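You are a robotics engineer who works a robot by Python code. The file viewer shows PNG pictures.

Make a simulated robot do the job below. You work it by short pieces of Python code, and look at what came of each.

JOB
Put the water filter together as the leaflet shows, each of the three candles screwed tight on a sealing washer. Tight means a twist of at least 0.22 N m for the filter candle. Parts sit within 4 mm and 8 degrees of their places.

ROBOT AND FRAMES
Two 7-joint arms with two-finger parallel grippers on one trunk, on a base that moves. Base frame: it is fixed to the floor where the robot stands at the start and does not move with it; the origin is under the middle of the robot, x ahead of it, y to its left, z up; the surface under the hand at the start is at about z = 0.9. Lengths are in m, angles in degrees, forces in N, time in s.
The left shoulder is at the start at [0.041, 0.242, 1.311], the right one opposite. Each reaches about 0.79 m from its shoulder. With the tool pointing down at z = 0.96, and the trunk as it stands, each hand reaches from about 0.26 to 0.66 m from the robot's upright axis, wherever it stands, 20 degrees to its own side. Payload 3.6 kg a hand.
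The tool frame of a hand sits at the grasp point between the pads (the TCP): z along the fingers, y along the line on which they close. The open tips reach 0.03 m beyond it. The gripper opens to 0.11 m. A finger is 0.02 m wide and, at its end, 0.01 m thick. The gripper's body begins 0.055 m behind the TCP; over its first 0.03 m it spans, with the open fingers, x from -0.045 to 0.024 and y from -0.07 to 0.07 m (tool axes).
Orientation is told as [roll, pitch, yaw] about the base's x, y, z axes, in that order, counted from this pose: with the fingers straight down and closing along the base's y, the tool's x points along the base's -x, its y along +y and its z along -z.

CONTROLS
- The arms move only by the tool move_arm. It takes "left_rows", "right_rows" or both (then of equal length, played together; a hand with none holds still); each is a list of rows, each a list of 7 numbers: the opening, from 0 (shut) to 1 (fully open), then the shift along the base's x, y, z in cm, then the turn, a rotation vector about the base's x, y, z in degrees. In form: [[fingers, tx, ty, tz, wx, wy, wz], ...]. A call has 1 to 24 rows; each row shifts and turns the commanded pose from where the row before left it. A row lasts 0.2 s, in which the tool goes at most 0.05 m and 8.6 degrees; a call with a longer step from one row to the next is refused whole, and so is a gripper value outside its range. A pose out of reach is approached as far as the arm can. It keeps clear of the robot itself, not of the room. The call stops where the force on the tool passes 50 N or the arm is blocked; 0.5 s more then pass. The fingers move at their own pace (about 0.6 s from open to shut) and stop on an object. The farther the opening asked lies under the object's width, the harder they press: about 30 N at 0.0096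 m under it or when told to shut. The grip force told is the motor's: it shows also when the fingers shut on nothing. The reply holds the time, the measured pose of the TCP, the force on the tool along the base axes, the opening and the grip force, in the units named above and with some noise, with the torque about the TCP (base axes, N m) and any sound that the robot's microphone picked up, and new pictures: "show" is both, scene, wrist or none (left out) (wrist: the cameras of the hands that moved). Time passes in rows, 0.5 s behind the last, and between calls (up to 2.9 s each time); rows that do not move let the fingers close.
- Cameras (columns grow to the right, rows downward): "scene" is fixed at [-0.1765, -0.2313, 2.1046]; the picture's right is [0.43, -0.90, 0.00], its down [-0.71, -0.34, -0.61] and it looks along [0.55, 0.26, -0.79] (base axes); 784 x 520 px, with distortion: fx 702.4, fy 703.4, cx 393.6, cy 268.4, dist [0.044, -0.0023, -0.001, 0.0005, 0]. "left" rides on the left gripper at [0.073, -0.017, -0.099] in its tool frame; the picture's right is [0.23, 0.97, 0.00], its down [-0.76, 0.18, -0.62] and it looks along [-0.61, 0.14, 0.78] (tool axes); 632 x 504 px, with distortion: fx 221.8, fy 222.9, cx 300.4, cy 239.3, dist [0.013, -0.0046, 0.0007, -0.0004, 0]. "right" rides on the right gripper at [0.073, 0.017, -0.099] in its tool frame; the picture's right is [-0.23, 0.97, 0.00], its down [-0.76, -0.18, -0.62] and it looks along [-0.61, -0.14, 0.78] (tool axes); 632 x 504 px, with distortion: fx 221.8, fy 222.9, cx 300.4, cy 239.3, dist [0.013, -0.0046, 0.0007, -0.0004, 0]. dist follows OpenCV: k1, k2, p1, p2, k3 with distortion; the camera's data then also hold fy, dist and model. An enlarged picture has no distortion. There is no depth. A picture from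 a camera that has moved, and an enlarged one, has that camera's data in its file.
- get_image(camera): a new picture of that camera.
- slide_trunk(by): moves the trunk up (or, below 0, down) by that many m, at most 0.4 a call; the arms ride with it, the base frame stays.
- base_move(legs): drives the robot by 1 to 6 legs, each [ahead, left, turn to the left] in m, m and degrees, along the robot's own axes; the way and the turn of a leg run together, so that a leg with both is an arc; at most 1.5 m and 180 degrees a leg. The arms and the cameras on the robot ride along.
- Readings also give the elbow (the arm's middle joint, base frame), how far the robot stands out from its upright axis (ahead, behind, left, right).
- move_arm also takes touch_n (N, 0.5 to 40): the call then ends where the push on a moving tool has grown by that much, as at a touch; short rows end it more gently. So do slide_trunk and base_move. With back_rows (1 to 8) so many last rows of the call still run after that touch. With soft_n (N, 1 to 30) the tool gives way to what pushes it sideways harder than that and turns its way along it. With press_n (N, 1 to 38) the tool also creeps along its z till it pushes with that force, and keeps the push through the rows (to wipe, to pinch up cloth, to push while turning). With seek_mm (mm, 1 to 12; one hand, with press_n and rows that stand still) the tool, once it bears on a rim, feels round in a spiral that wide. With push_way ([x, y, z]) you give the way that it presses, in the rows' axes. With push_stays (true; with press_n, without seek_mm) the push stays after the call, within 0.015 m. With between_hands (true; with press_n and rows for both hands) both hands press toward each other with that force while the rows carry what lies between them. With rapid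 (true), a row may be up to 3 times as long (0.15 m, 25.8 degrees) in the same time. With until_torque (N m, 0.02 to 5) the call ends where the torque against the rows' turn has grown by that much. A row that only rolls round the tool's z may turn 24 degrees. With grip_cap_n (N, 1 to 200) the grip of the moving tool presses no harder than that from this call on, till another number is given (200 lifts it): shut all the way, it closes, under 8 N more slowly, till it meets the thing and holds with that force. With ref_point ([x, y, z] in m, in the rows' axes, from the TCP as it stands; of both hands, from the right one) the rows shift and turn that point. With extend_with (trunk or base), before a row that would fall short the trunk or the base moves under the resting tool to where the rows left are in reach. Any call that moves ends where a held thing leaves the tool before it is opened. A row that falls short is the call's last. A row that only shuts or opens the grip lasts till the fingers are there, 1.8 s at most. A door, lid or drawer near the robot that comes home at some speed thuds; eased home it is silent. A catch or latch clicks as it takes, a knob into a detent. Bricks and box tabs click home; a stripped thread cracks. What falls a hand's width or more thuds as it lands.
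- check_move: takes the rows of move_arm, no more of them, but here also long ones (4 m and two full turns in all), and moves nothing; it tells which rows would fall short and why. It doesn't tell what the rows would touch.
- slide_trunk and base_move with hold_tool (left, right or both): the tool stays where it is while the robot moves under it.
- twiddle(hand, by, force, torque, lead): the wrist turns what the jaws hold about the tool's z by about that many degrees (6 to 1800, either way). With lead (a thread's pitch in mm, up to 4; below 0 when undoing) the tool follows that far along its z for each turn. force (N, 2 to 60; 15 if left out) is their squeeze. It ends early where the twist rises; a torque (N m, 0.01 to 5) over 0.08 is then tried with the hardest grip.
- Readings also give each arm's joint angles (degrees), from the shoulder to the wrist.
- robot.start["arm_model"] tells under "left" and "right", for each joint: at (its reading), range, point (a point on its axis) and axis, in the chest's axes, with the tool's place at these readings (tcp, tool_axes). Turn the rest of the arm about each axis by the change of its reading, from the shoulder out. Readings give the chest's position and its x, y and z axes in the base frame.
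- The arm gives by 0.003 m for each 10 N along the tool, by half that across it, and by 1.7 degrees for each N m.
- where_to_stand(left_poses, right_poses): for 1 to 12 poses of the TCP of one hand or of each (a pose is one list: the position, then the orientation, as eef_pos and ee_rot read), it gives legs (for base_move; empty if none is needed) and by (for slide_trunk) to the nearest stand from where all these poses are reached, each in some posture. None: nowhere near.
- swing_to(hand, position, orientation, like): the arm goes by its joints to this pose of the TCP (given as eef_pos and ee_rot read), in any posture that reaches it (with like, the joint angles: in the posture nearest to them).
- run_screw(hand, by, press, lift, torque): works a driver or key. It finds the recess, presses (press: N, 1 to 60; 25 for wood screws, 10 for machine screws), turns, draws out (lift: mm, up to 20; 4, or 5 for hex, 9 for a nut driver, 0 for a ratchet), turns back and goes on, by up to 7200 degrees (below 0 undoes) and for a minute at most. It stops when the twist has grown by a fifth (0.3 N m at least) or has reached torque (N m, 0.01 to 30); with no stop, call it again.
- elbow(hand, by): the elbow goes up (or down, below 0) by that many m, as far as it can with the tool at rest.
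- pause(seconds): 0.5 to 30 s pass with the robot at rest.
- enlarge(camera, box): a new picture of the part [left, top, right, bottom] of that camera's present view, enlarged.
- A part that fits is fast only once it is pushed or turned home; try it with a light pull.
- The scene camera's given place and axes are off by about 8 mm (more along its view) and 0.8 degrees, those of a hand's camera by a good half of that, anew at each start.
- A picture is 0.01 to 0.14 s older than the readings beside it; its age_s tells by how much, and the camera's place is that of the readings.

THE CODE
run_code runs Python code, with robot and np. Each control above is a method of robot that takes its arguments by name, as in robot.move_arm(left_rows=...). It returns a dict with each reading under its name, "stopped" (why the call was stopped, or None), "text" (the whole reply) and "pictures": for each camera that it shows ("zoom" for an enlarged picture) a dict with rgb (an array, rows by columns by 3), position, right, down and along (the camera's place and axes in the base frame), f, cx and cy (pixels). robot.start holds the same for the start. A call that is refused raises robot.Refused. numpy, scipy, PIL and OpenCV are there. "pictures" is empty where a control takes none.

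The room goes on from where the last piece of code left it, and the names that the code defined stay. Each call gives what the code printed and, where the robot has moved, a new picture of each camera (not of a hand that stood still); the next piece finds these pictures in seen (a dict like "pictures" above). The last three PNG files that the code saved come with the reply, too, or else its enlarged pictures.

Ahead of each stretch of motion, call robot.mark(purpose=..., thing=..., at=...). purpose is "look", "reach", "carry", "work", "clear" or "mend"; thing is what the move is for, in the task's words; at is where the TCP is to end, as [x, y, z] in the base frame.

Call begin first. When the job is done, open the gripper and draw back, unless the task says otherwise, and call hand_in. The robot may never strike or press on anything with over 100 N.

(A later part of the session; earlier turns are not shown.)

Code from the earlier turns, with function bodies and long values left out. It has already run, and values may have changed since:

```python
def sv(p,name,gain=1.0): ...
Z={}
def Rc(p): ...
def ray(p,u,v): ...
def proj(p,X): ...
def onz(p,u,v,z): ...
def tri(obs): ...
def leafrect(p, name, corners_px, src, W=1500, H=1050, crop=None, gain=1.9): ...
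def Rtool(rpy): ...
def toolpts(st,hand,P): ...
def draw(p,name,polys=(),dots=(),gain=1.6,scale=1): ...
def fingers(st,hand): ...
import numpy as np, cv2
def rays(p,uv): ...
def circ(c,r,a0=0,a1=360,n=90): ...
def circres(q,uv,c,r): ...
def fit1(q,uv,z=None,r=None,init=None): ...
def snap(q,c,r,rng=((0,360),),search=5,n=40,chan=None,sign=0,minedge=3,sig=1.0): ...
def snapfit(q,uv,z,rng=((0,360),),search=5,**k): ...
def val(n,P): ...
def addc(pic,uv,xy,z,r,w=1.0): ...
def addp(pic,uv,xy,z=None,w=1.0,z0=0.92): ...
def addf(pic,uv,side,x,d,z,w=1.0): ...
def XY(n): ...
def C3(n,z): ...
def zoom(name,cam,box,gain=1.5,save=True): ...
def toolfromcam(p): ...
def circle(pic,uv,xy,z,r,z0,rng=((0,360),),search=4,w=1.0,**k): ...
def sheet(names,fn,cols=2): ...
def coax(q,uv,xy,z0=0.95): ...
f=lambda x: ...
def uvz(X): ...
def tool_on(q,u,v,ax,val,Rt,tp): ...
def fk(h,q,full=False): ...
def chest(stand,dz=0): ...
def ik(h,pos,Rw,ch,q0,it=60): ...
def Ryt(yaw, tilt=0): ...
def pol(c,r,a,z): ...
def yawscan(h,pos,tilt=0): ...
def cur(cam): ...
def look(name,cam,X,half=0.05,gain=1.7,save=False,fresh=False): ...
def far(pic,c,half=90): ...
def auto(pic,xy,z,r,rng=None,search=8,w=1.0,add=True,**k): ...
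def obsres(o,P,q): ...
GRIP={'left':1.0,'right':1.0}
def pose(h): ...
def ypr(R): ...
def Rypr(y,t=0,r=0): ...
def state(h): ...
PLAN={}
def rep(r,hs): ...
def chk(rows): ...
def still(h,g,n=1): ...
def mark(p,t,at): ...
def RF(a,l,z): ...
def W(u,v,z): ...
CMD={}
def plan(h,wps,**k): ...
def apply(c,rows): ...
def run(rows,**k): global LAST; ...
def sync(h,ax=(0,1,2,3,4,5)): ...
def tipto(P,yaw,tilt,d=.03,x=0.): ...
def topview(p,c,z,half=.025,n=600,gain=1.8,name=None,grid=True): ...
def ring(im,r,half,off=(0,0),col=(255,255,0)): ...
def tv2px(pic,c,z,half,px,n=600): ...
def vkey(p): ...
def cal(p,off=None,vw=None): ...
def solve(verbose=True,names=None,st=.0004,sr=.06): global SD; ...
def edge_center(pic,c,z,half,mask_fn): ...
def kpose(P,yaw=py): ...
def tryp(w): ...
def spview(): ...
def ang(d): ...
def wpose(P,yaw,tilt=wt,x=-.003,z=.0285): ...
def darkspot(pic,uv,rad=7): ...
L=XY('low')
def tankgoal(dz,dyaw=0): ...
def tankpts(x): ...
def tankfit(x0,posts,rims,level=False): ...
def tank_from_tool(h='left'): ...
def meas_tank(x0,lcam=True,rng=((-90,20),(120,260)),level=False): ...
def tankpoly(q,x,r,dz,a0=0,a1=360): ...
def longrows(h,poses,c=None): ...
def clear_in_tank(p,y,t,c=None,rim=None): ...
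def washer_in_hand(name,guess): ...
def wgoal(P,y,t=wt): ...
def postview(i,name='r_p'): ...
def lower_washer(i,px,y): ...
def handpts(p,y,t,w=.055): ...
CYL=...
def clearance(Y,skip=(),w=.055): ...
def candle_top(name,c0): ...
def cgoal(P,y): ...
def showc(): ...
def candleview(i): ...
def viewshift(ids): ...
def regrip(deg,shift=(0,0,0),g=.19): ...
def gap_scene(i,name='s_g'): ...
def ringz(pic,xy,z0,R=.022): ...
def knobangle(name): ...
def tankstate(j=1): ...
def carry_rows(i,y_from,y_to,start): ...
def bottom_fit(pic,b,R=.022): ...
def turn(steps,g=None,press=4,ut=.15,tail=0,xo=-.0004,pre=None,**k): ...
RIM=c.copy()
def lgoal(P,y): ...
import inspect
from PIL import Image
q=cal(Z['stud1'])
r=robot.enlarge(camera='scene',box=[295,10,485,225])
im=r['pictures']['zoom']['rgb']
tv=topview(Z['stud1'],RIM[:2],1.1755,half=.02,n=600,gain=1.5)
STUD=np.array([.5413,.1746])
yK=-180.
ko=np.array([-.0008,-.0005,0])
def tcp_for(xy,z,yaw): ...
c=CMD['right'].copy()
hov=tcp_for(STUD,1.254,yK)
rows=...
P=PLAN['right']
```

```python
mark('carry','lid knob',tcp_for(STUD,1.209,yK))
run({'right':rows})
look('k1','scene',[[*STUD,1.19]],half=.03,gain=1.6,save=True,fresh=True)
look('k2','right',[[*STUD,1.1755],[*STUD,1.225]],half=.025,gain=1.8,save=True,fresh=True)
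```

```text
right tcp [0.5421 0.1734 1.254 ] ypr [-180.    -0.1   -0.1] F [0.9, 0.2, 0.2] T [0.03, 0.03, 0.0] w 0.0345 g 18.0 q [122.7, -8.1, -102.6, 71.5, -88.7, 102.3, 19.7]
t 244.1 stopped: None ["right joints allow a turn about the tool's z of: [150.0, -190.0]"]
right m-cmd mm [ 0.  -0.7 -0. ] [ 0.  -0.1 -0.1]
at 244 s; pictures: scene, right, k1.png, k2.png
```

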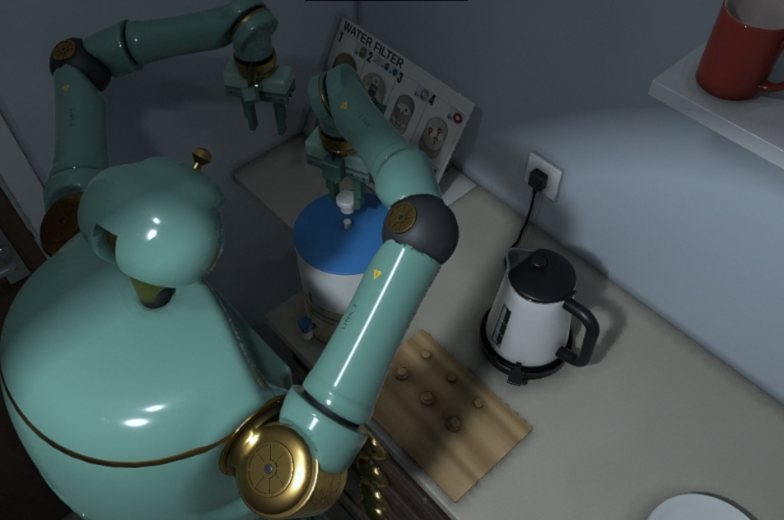

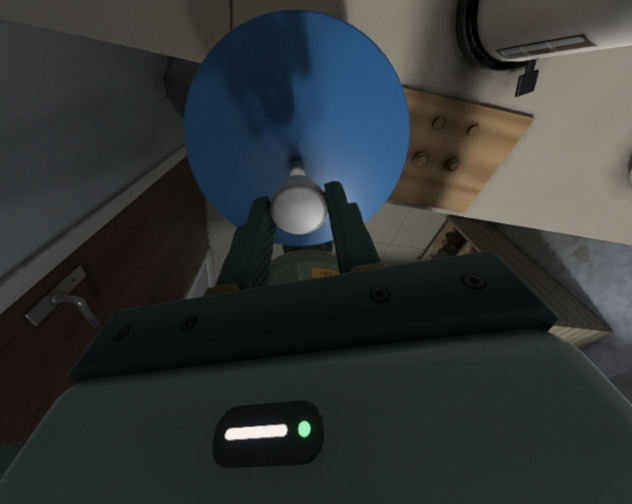

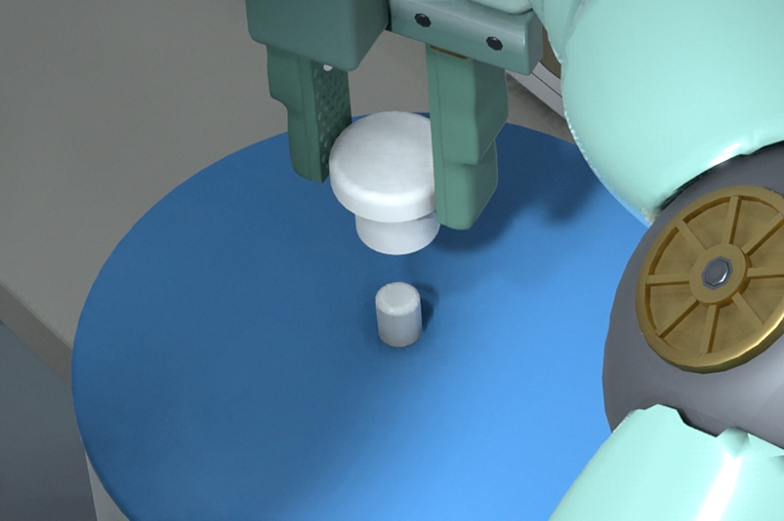

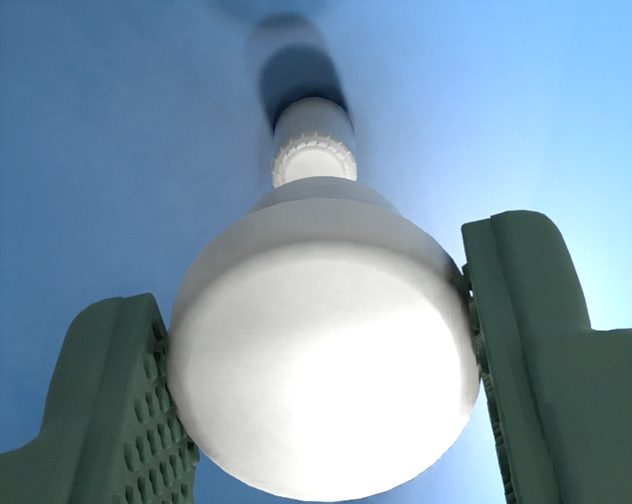

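```python
s=state('right'); print(s)
zt=s[2]-.0217; zb=zt-.0265
ims=[]
for nm in ('k1','k2'):
    for z,rr in ((1.161,.0065),(1.1755,.005),(zb,.0114),(zt,.016)):
        tv=topview(Z[nm],STUD,z,half=.024,n=480,gain=1.3); ring(tv,rr,.024); ims.append(tv)
Image.fromarray(np.vstack([np.hstack(ims[:4]),np.hstack(ims[4:])])).save('tv.png')
```

```text
[   0.5421    0.1734    1.254  -179.9554   -0.1063   -0.0866]
at 244 s; pictures: tv.png
```

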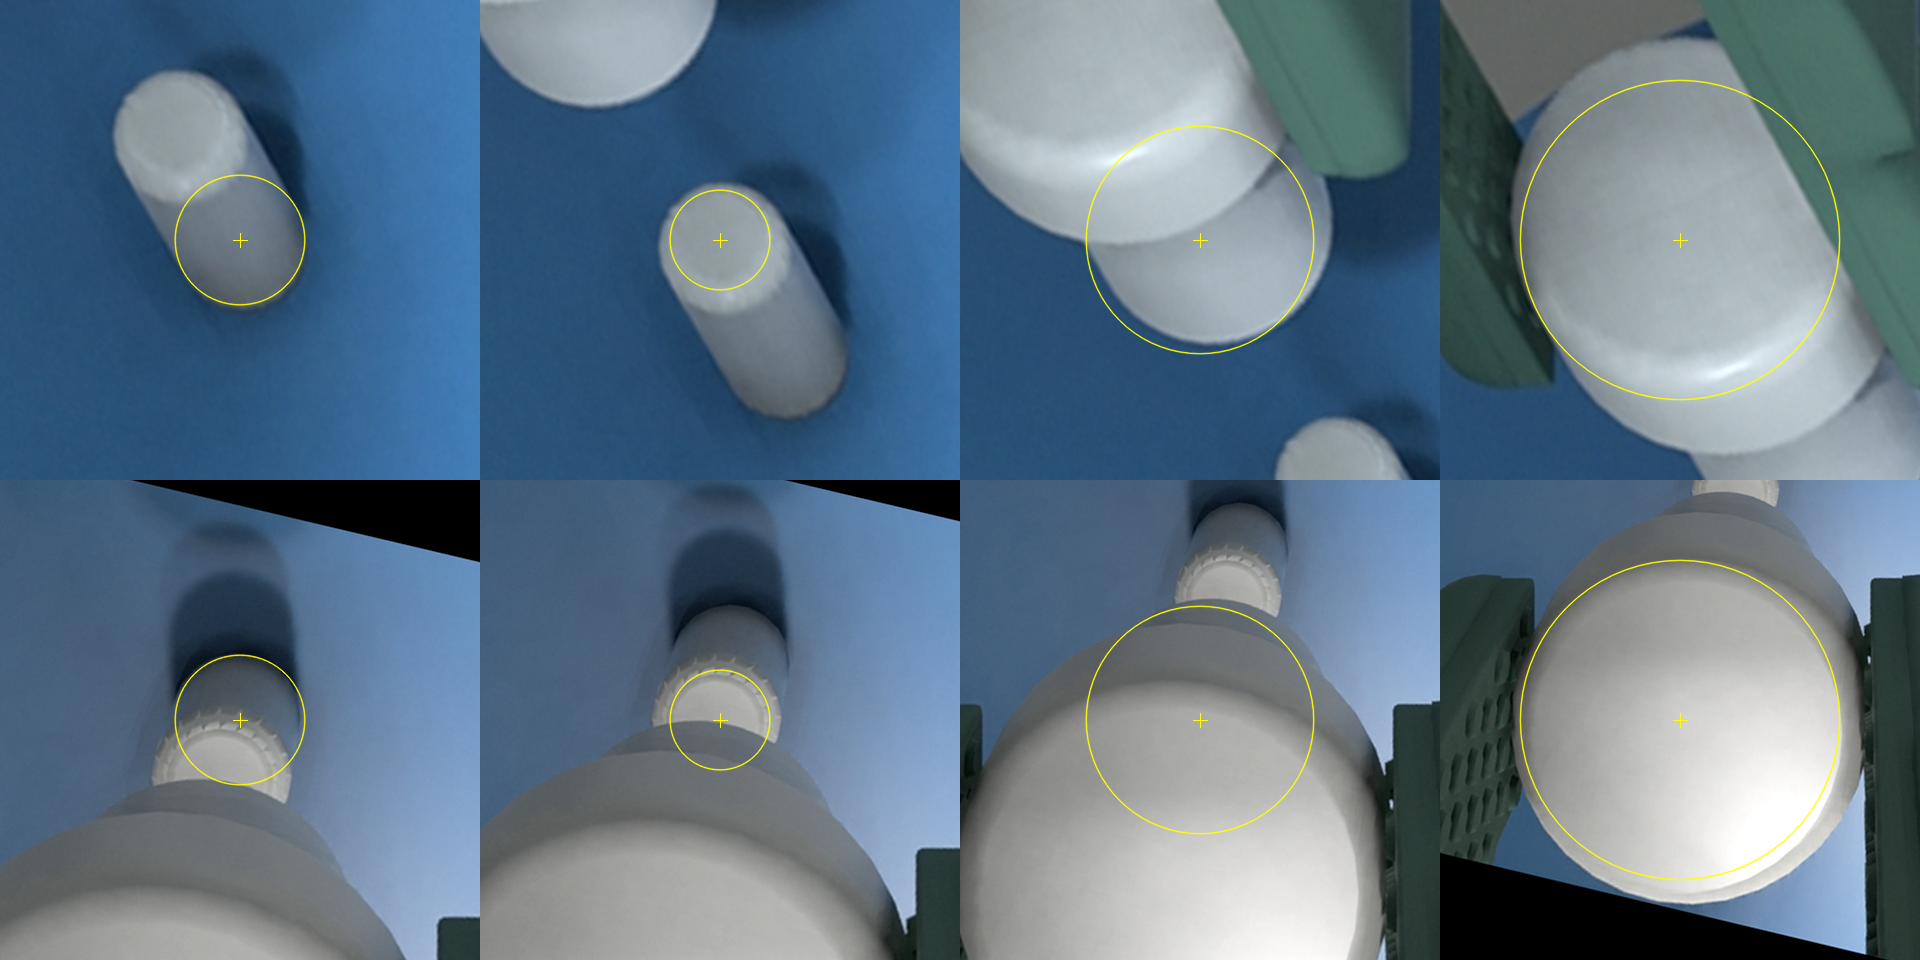

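```python
g=GRIP['right']
rows=[[g,-.07,.10,-.8,0,0,0],[g,-.04,.05,-.8,0,0,0],[g,0,0,-.7,0,0,0],[g,0,0,-.5,0,0,0]]+[[g,0,0,-.3,0,0,0]]*7
mark('carry','lid knob',CMD['right'][:3]+[-.0011,.0015,-.045])
run({'right':rows},touch_n=5)
look('k1','scene',[[*STUD,1.18]],half=.03,gain=1.6,save=True,fresh=True)
look('k2','right',[[*STUD,1.161],[*STUD,1.19]],half=.03,gain=1.5,save=True,fresh=True)
```

```text
right tcp [0.5426 0.1751 1.2083] ypr [-180.    -0.1   -0.1] F [-0.6, -0.2, 1.6] T [0.03, 0.01, 0.01] w 0.0345 g 18.0 q [117.9, -7.9, -104.1, 75.0, -90.8, 96.7, 25.0]
t 247.4 stopped: stopped in row 11 (right hand): the force on the tool changed by as much as was asked; the commanded pose now lies on the row's line, as far along as the tool got ["right joints allow a turn about the tool's z of: [140.0, -190.0]", 'heard: snap', "stopped in row 11 (right hand): the force on the tool changed by as much as was asked; the commanded pose now lies on the row's line, as far along as the tool got"]
right m-cmd mm [ 1.6 -0.5  0. ] [-0.  -0.1 -0.1]
at 247 s; pictures: scene, right, k1.png, k2.png
```

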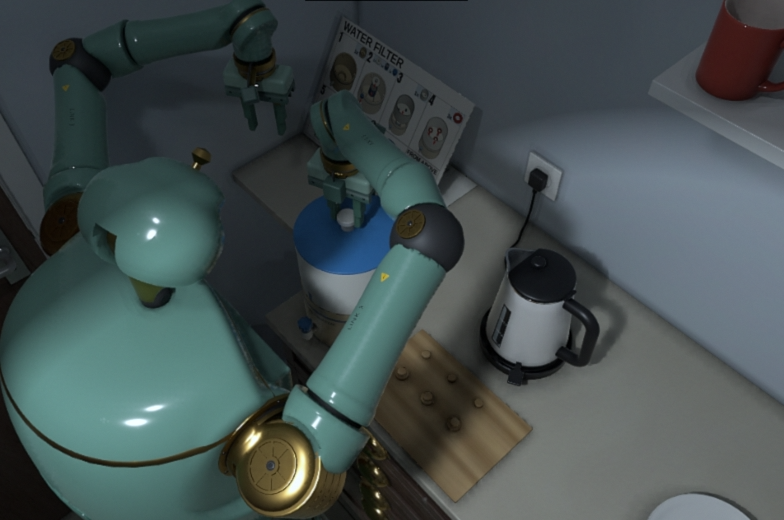

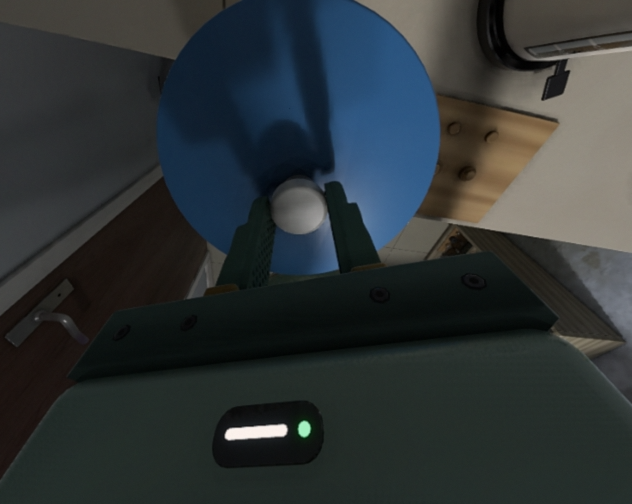

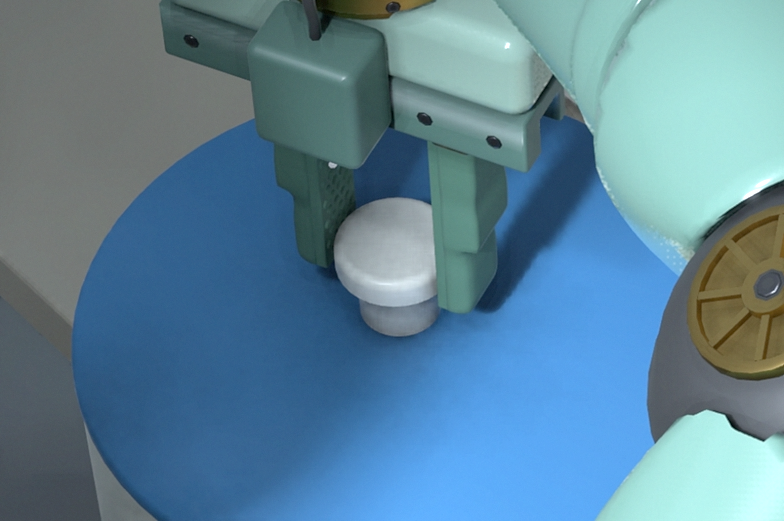

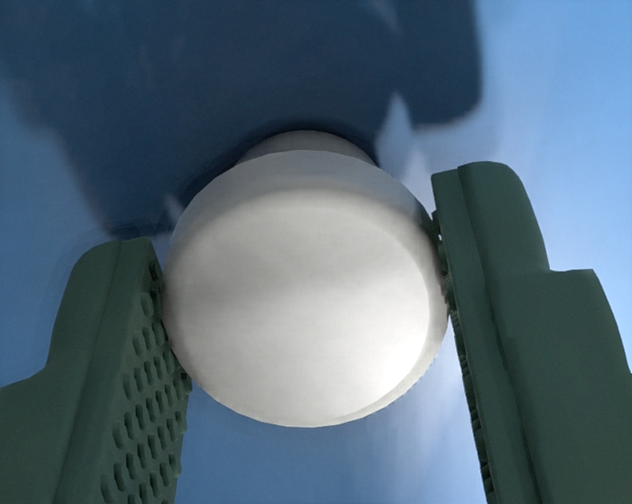

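```python
c=CMD['right'].copy()
parkR=RF(.36,-.16,1.27); print(parkR)
rows=still('right',.5,2)+plan('right',[(c[:3]+[0,0,.035],c[3],0,.5),(parkR,c[3]+10,0,.5)])
for r_ in rows: r_[0]=.5
chk({'right':rows}); print(clearance(PLAN['right'],skip=('c1','c2','c3','knob')))
mark('clear','lid knob',parkR)
run({'right':rows})
look('f1','scene',[[*STUD,1.18],[*STUD,.9]],half=.12,gain=1.7,save=True,fresh=True)
look('f2','scene',[[*STUD,1.16]],half=.11,gain=1.6,save=True)
TAP=np.r_[L+.125*np.array([np.cos(np.radians(156)),np.sin(np.radians(156))]),.96]
look('f3','scene',[TAP,[*L,1.0]],half=.05,gain=2.2,save=True)
```

```text
[ 0.3911 -0.0496  1.27  ]
{'right': 11} every row is in reach
{'kettle': 0.1362, 'stack': 0.0509}
right tcp [ 0.3925 -0.0493  1.2696] ypr [-170.    -0.2   -0.1] F [-0.1, 0.2, 0.1] T [-0.03, -0.01, -0.03] w 0.0554 g 0.2 q [132.8, 41.5, -106.8, 118.0, -92.2, 104.3, 5.3]
t 250.3 stopped: None ["right joints allow a turn about the tool's z of: [170.0, -170.0]"]
right m-cmd mm [ 1.5  0.3 -0.4] [-0.  -0.2 -0.1]
at 250 s; pictures: scene, right, f1.png, f2.png, f3.png
```

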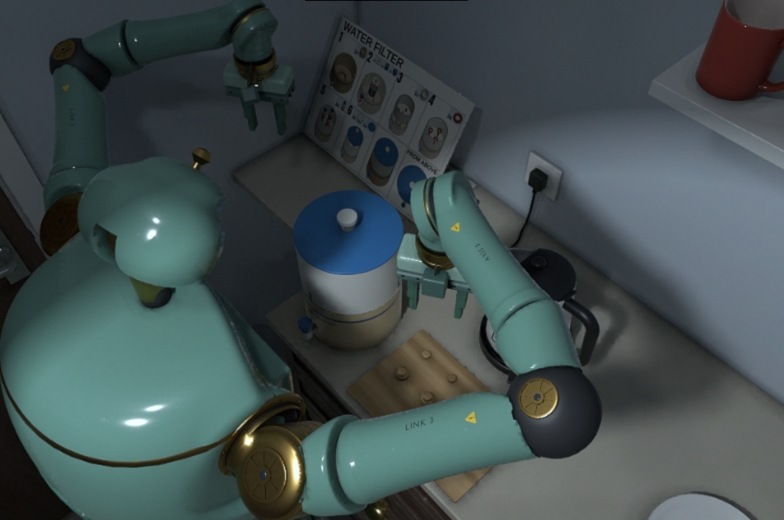

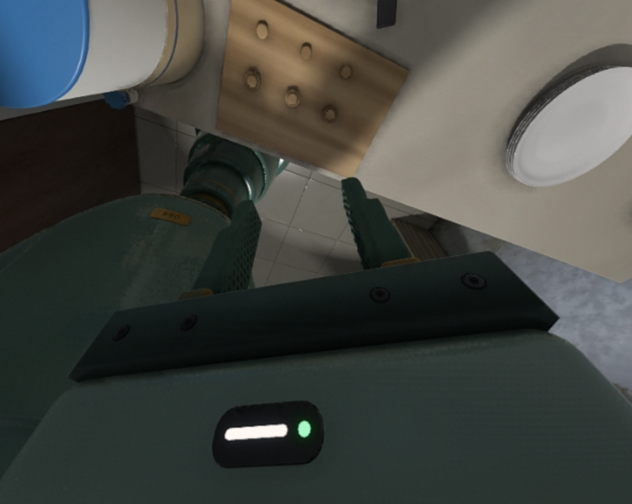

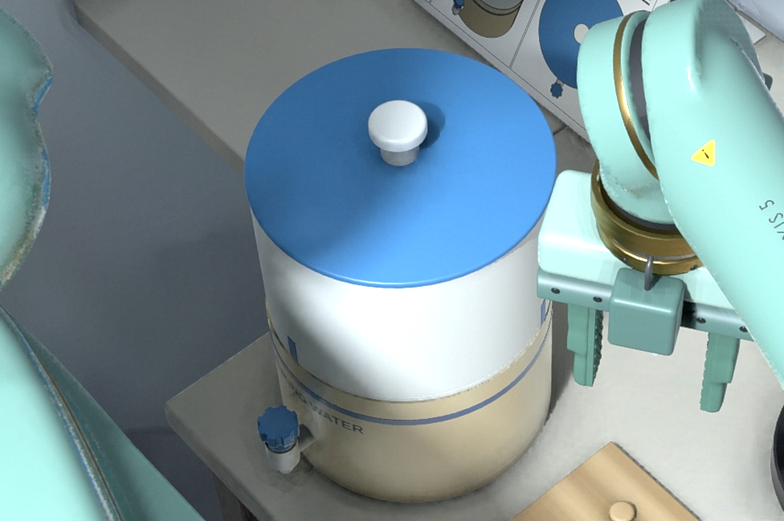

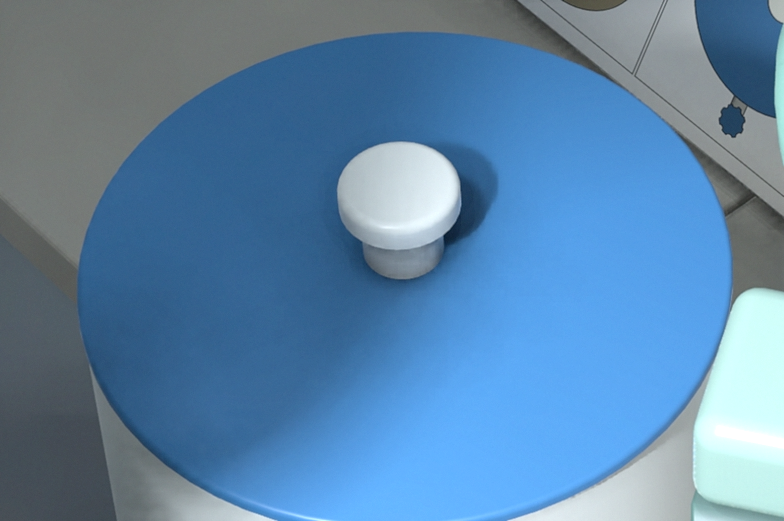

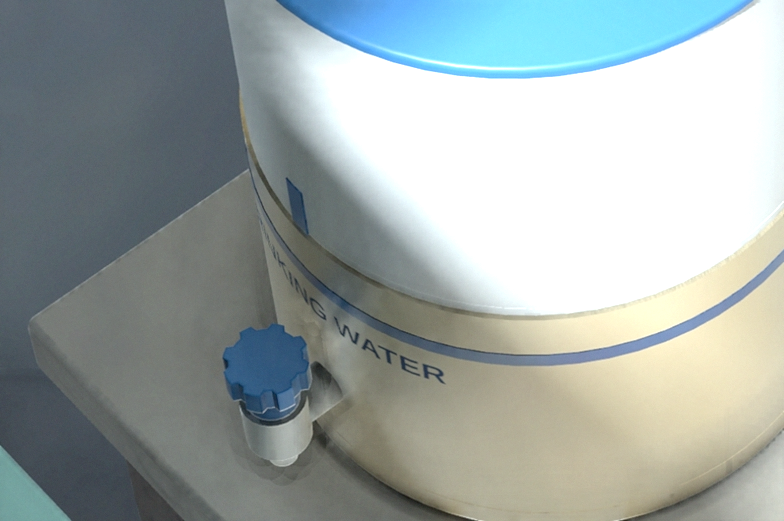

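```python
look('g1','scene',[[*STUD,1.14]],half=.125,gain=1.5,fresh=True)
tv=topview(Z['g1'],RIM[:2],1.150,half=.115,n=920,gain=1.4); ring(tv,.0985,.115)
tv2=topview(Z['f2'],RIM[:2],1.1865,half=.03,n=920,gain=1.3); ring(tv2,.016,.03)
Image.fromarray(np.hstack([tv,tv2])).save('tv.png')
r=robot.enlarge(camera='right',box=[0,0,210,168]); im=r['pictures']['zoom']['rgb']; Image.fromarray((255*np.clip(im/255*1.4,0,1)**.85).astype(np.uint8)).save('r1.png')
r=robot.enlarge(camera='left',box=[0,0,280,223]); im=r['pictures']['zoom']['rgb']; Image.fromarray((255*np.clip(im/255*1.8,0,1)**.85).astype(np.uint8)).save('l1.png')
```

```text
at 250 s; pictures: tv.png, r1.png, l1.png
```

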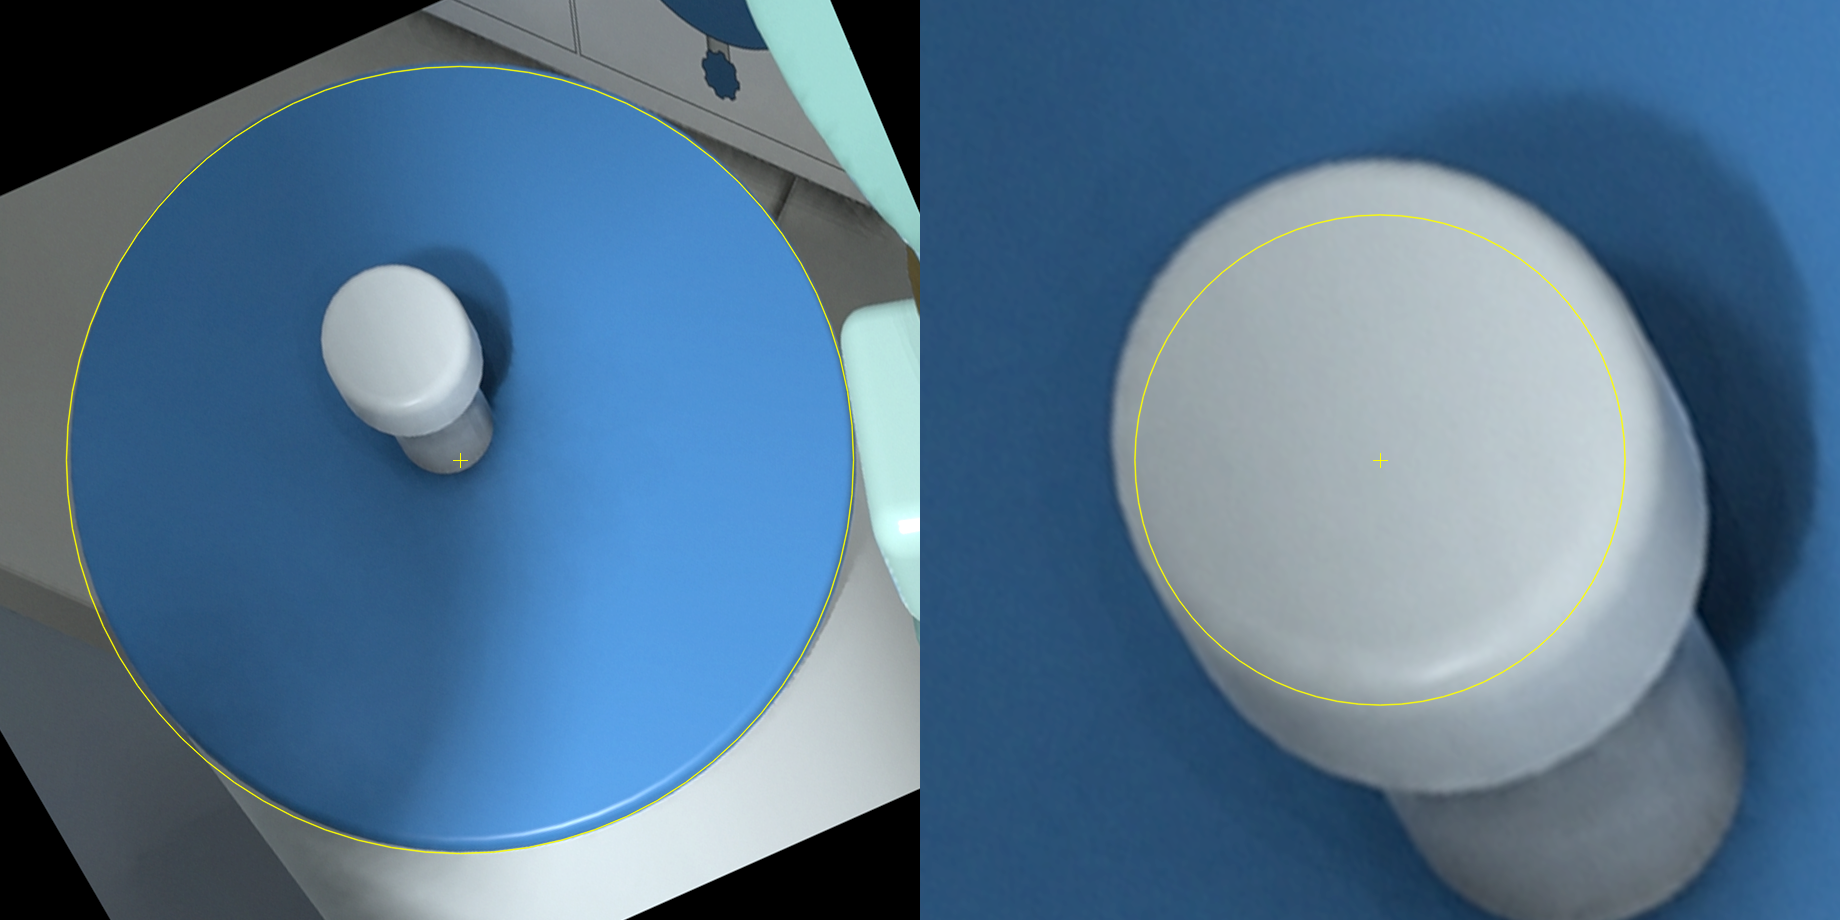

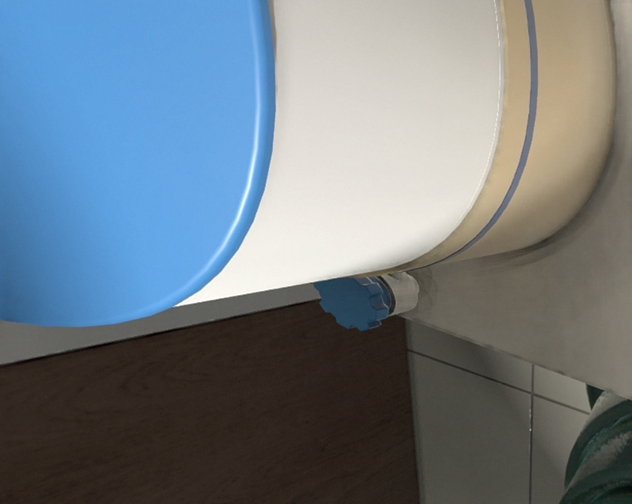

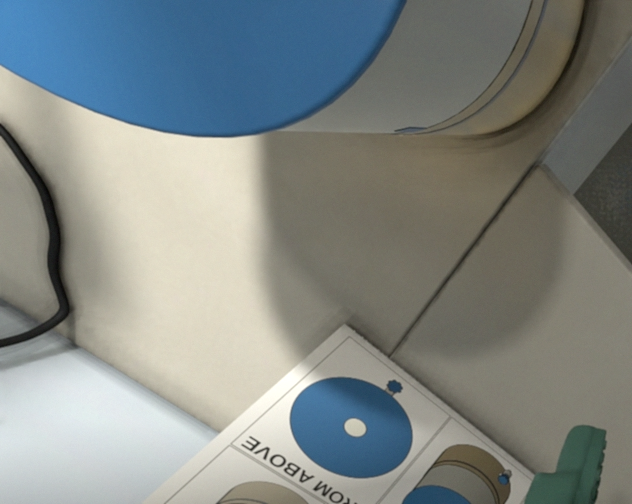

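Request:
hand_in()

```text
Handed in.
```

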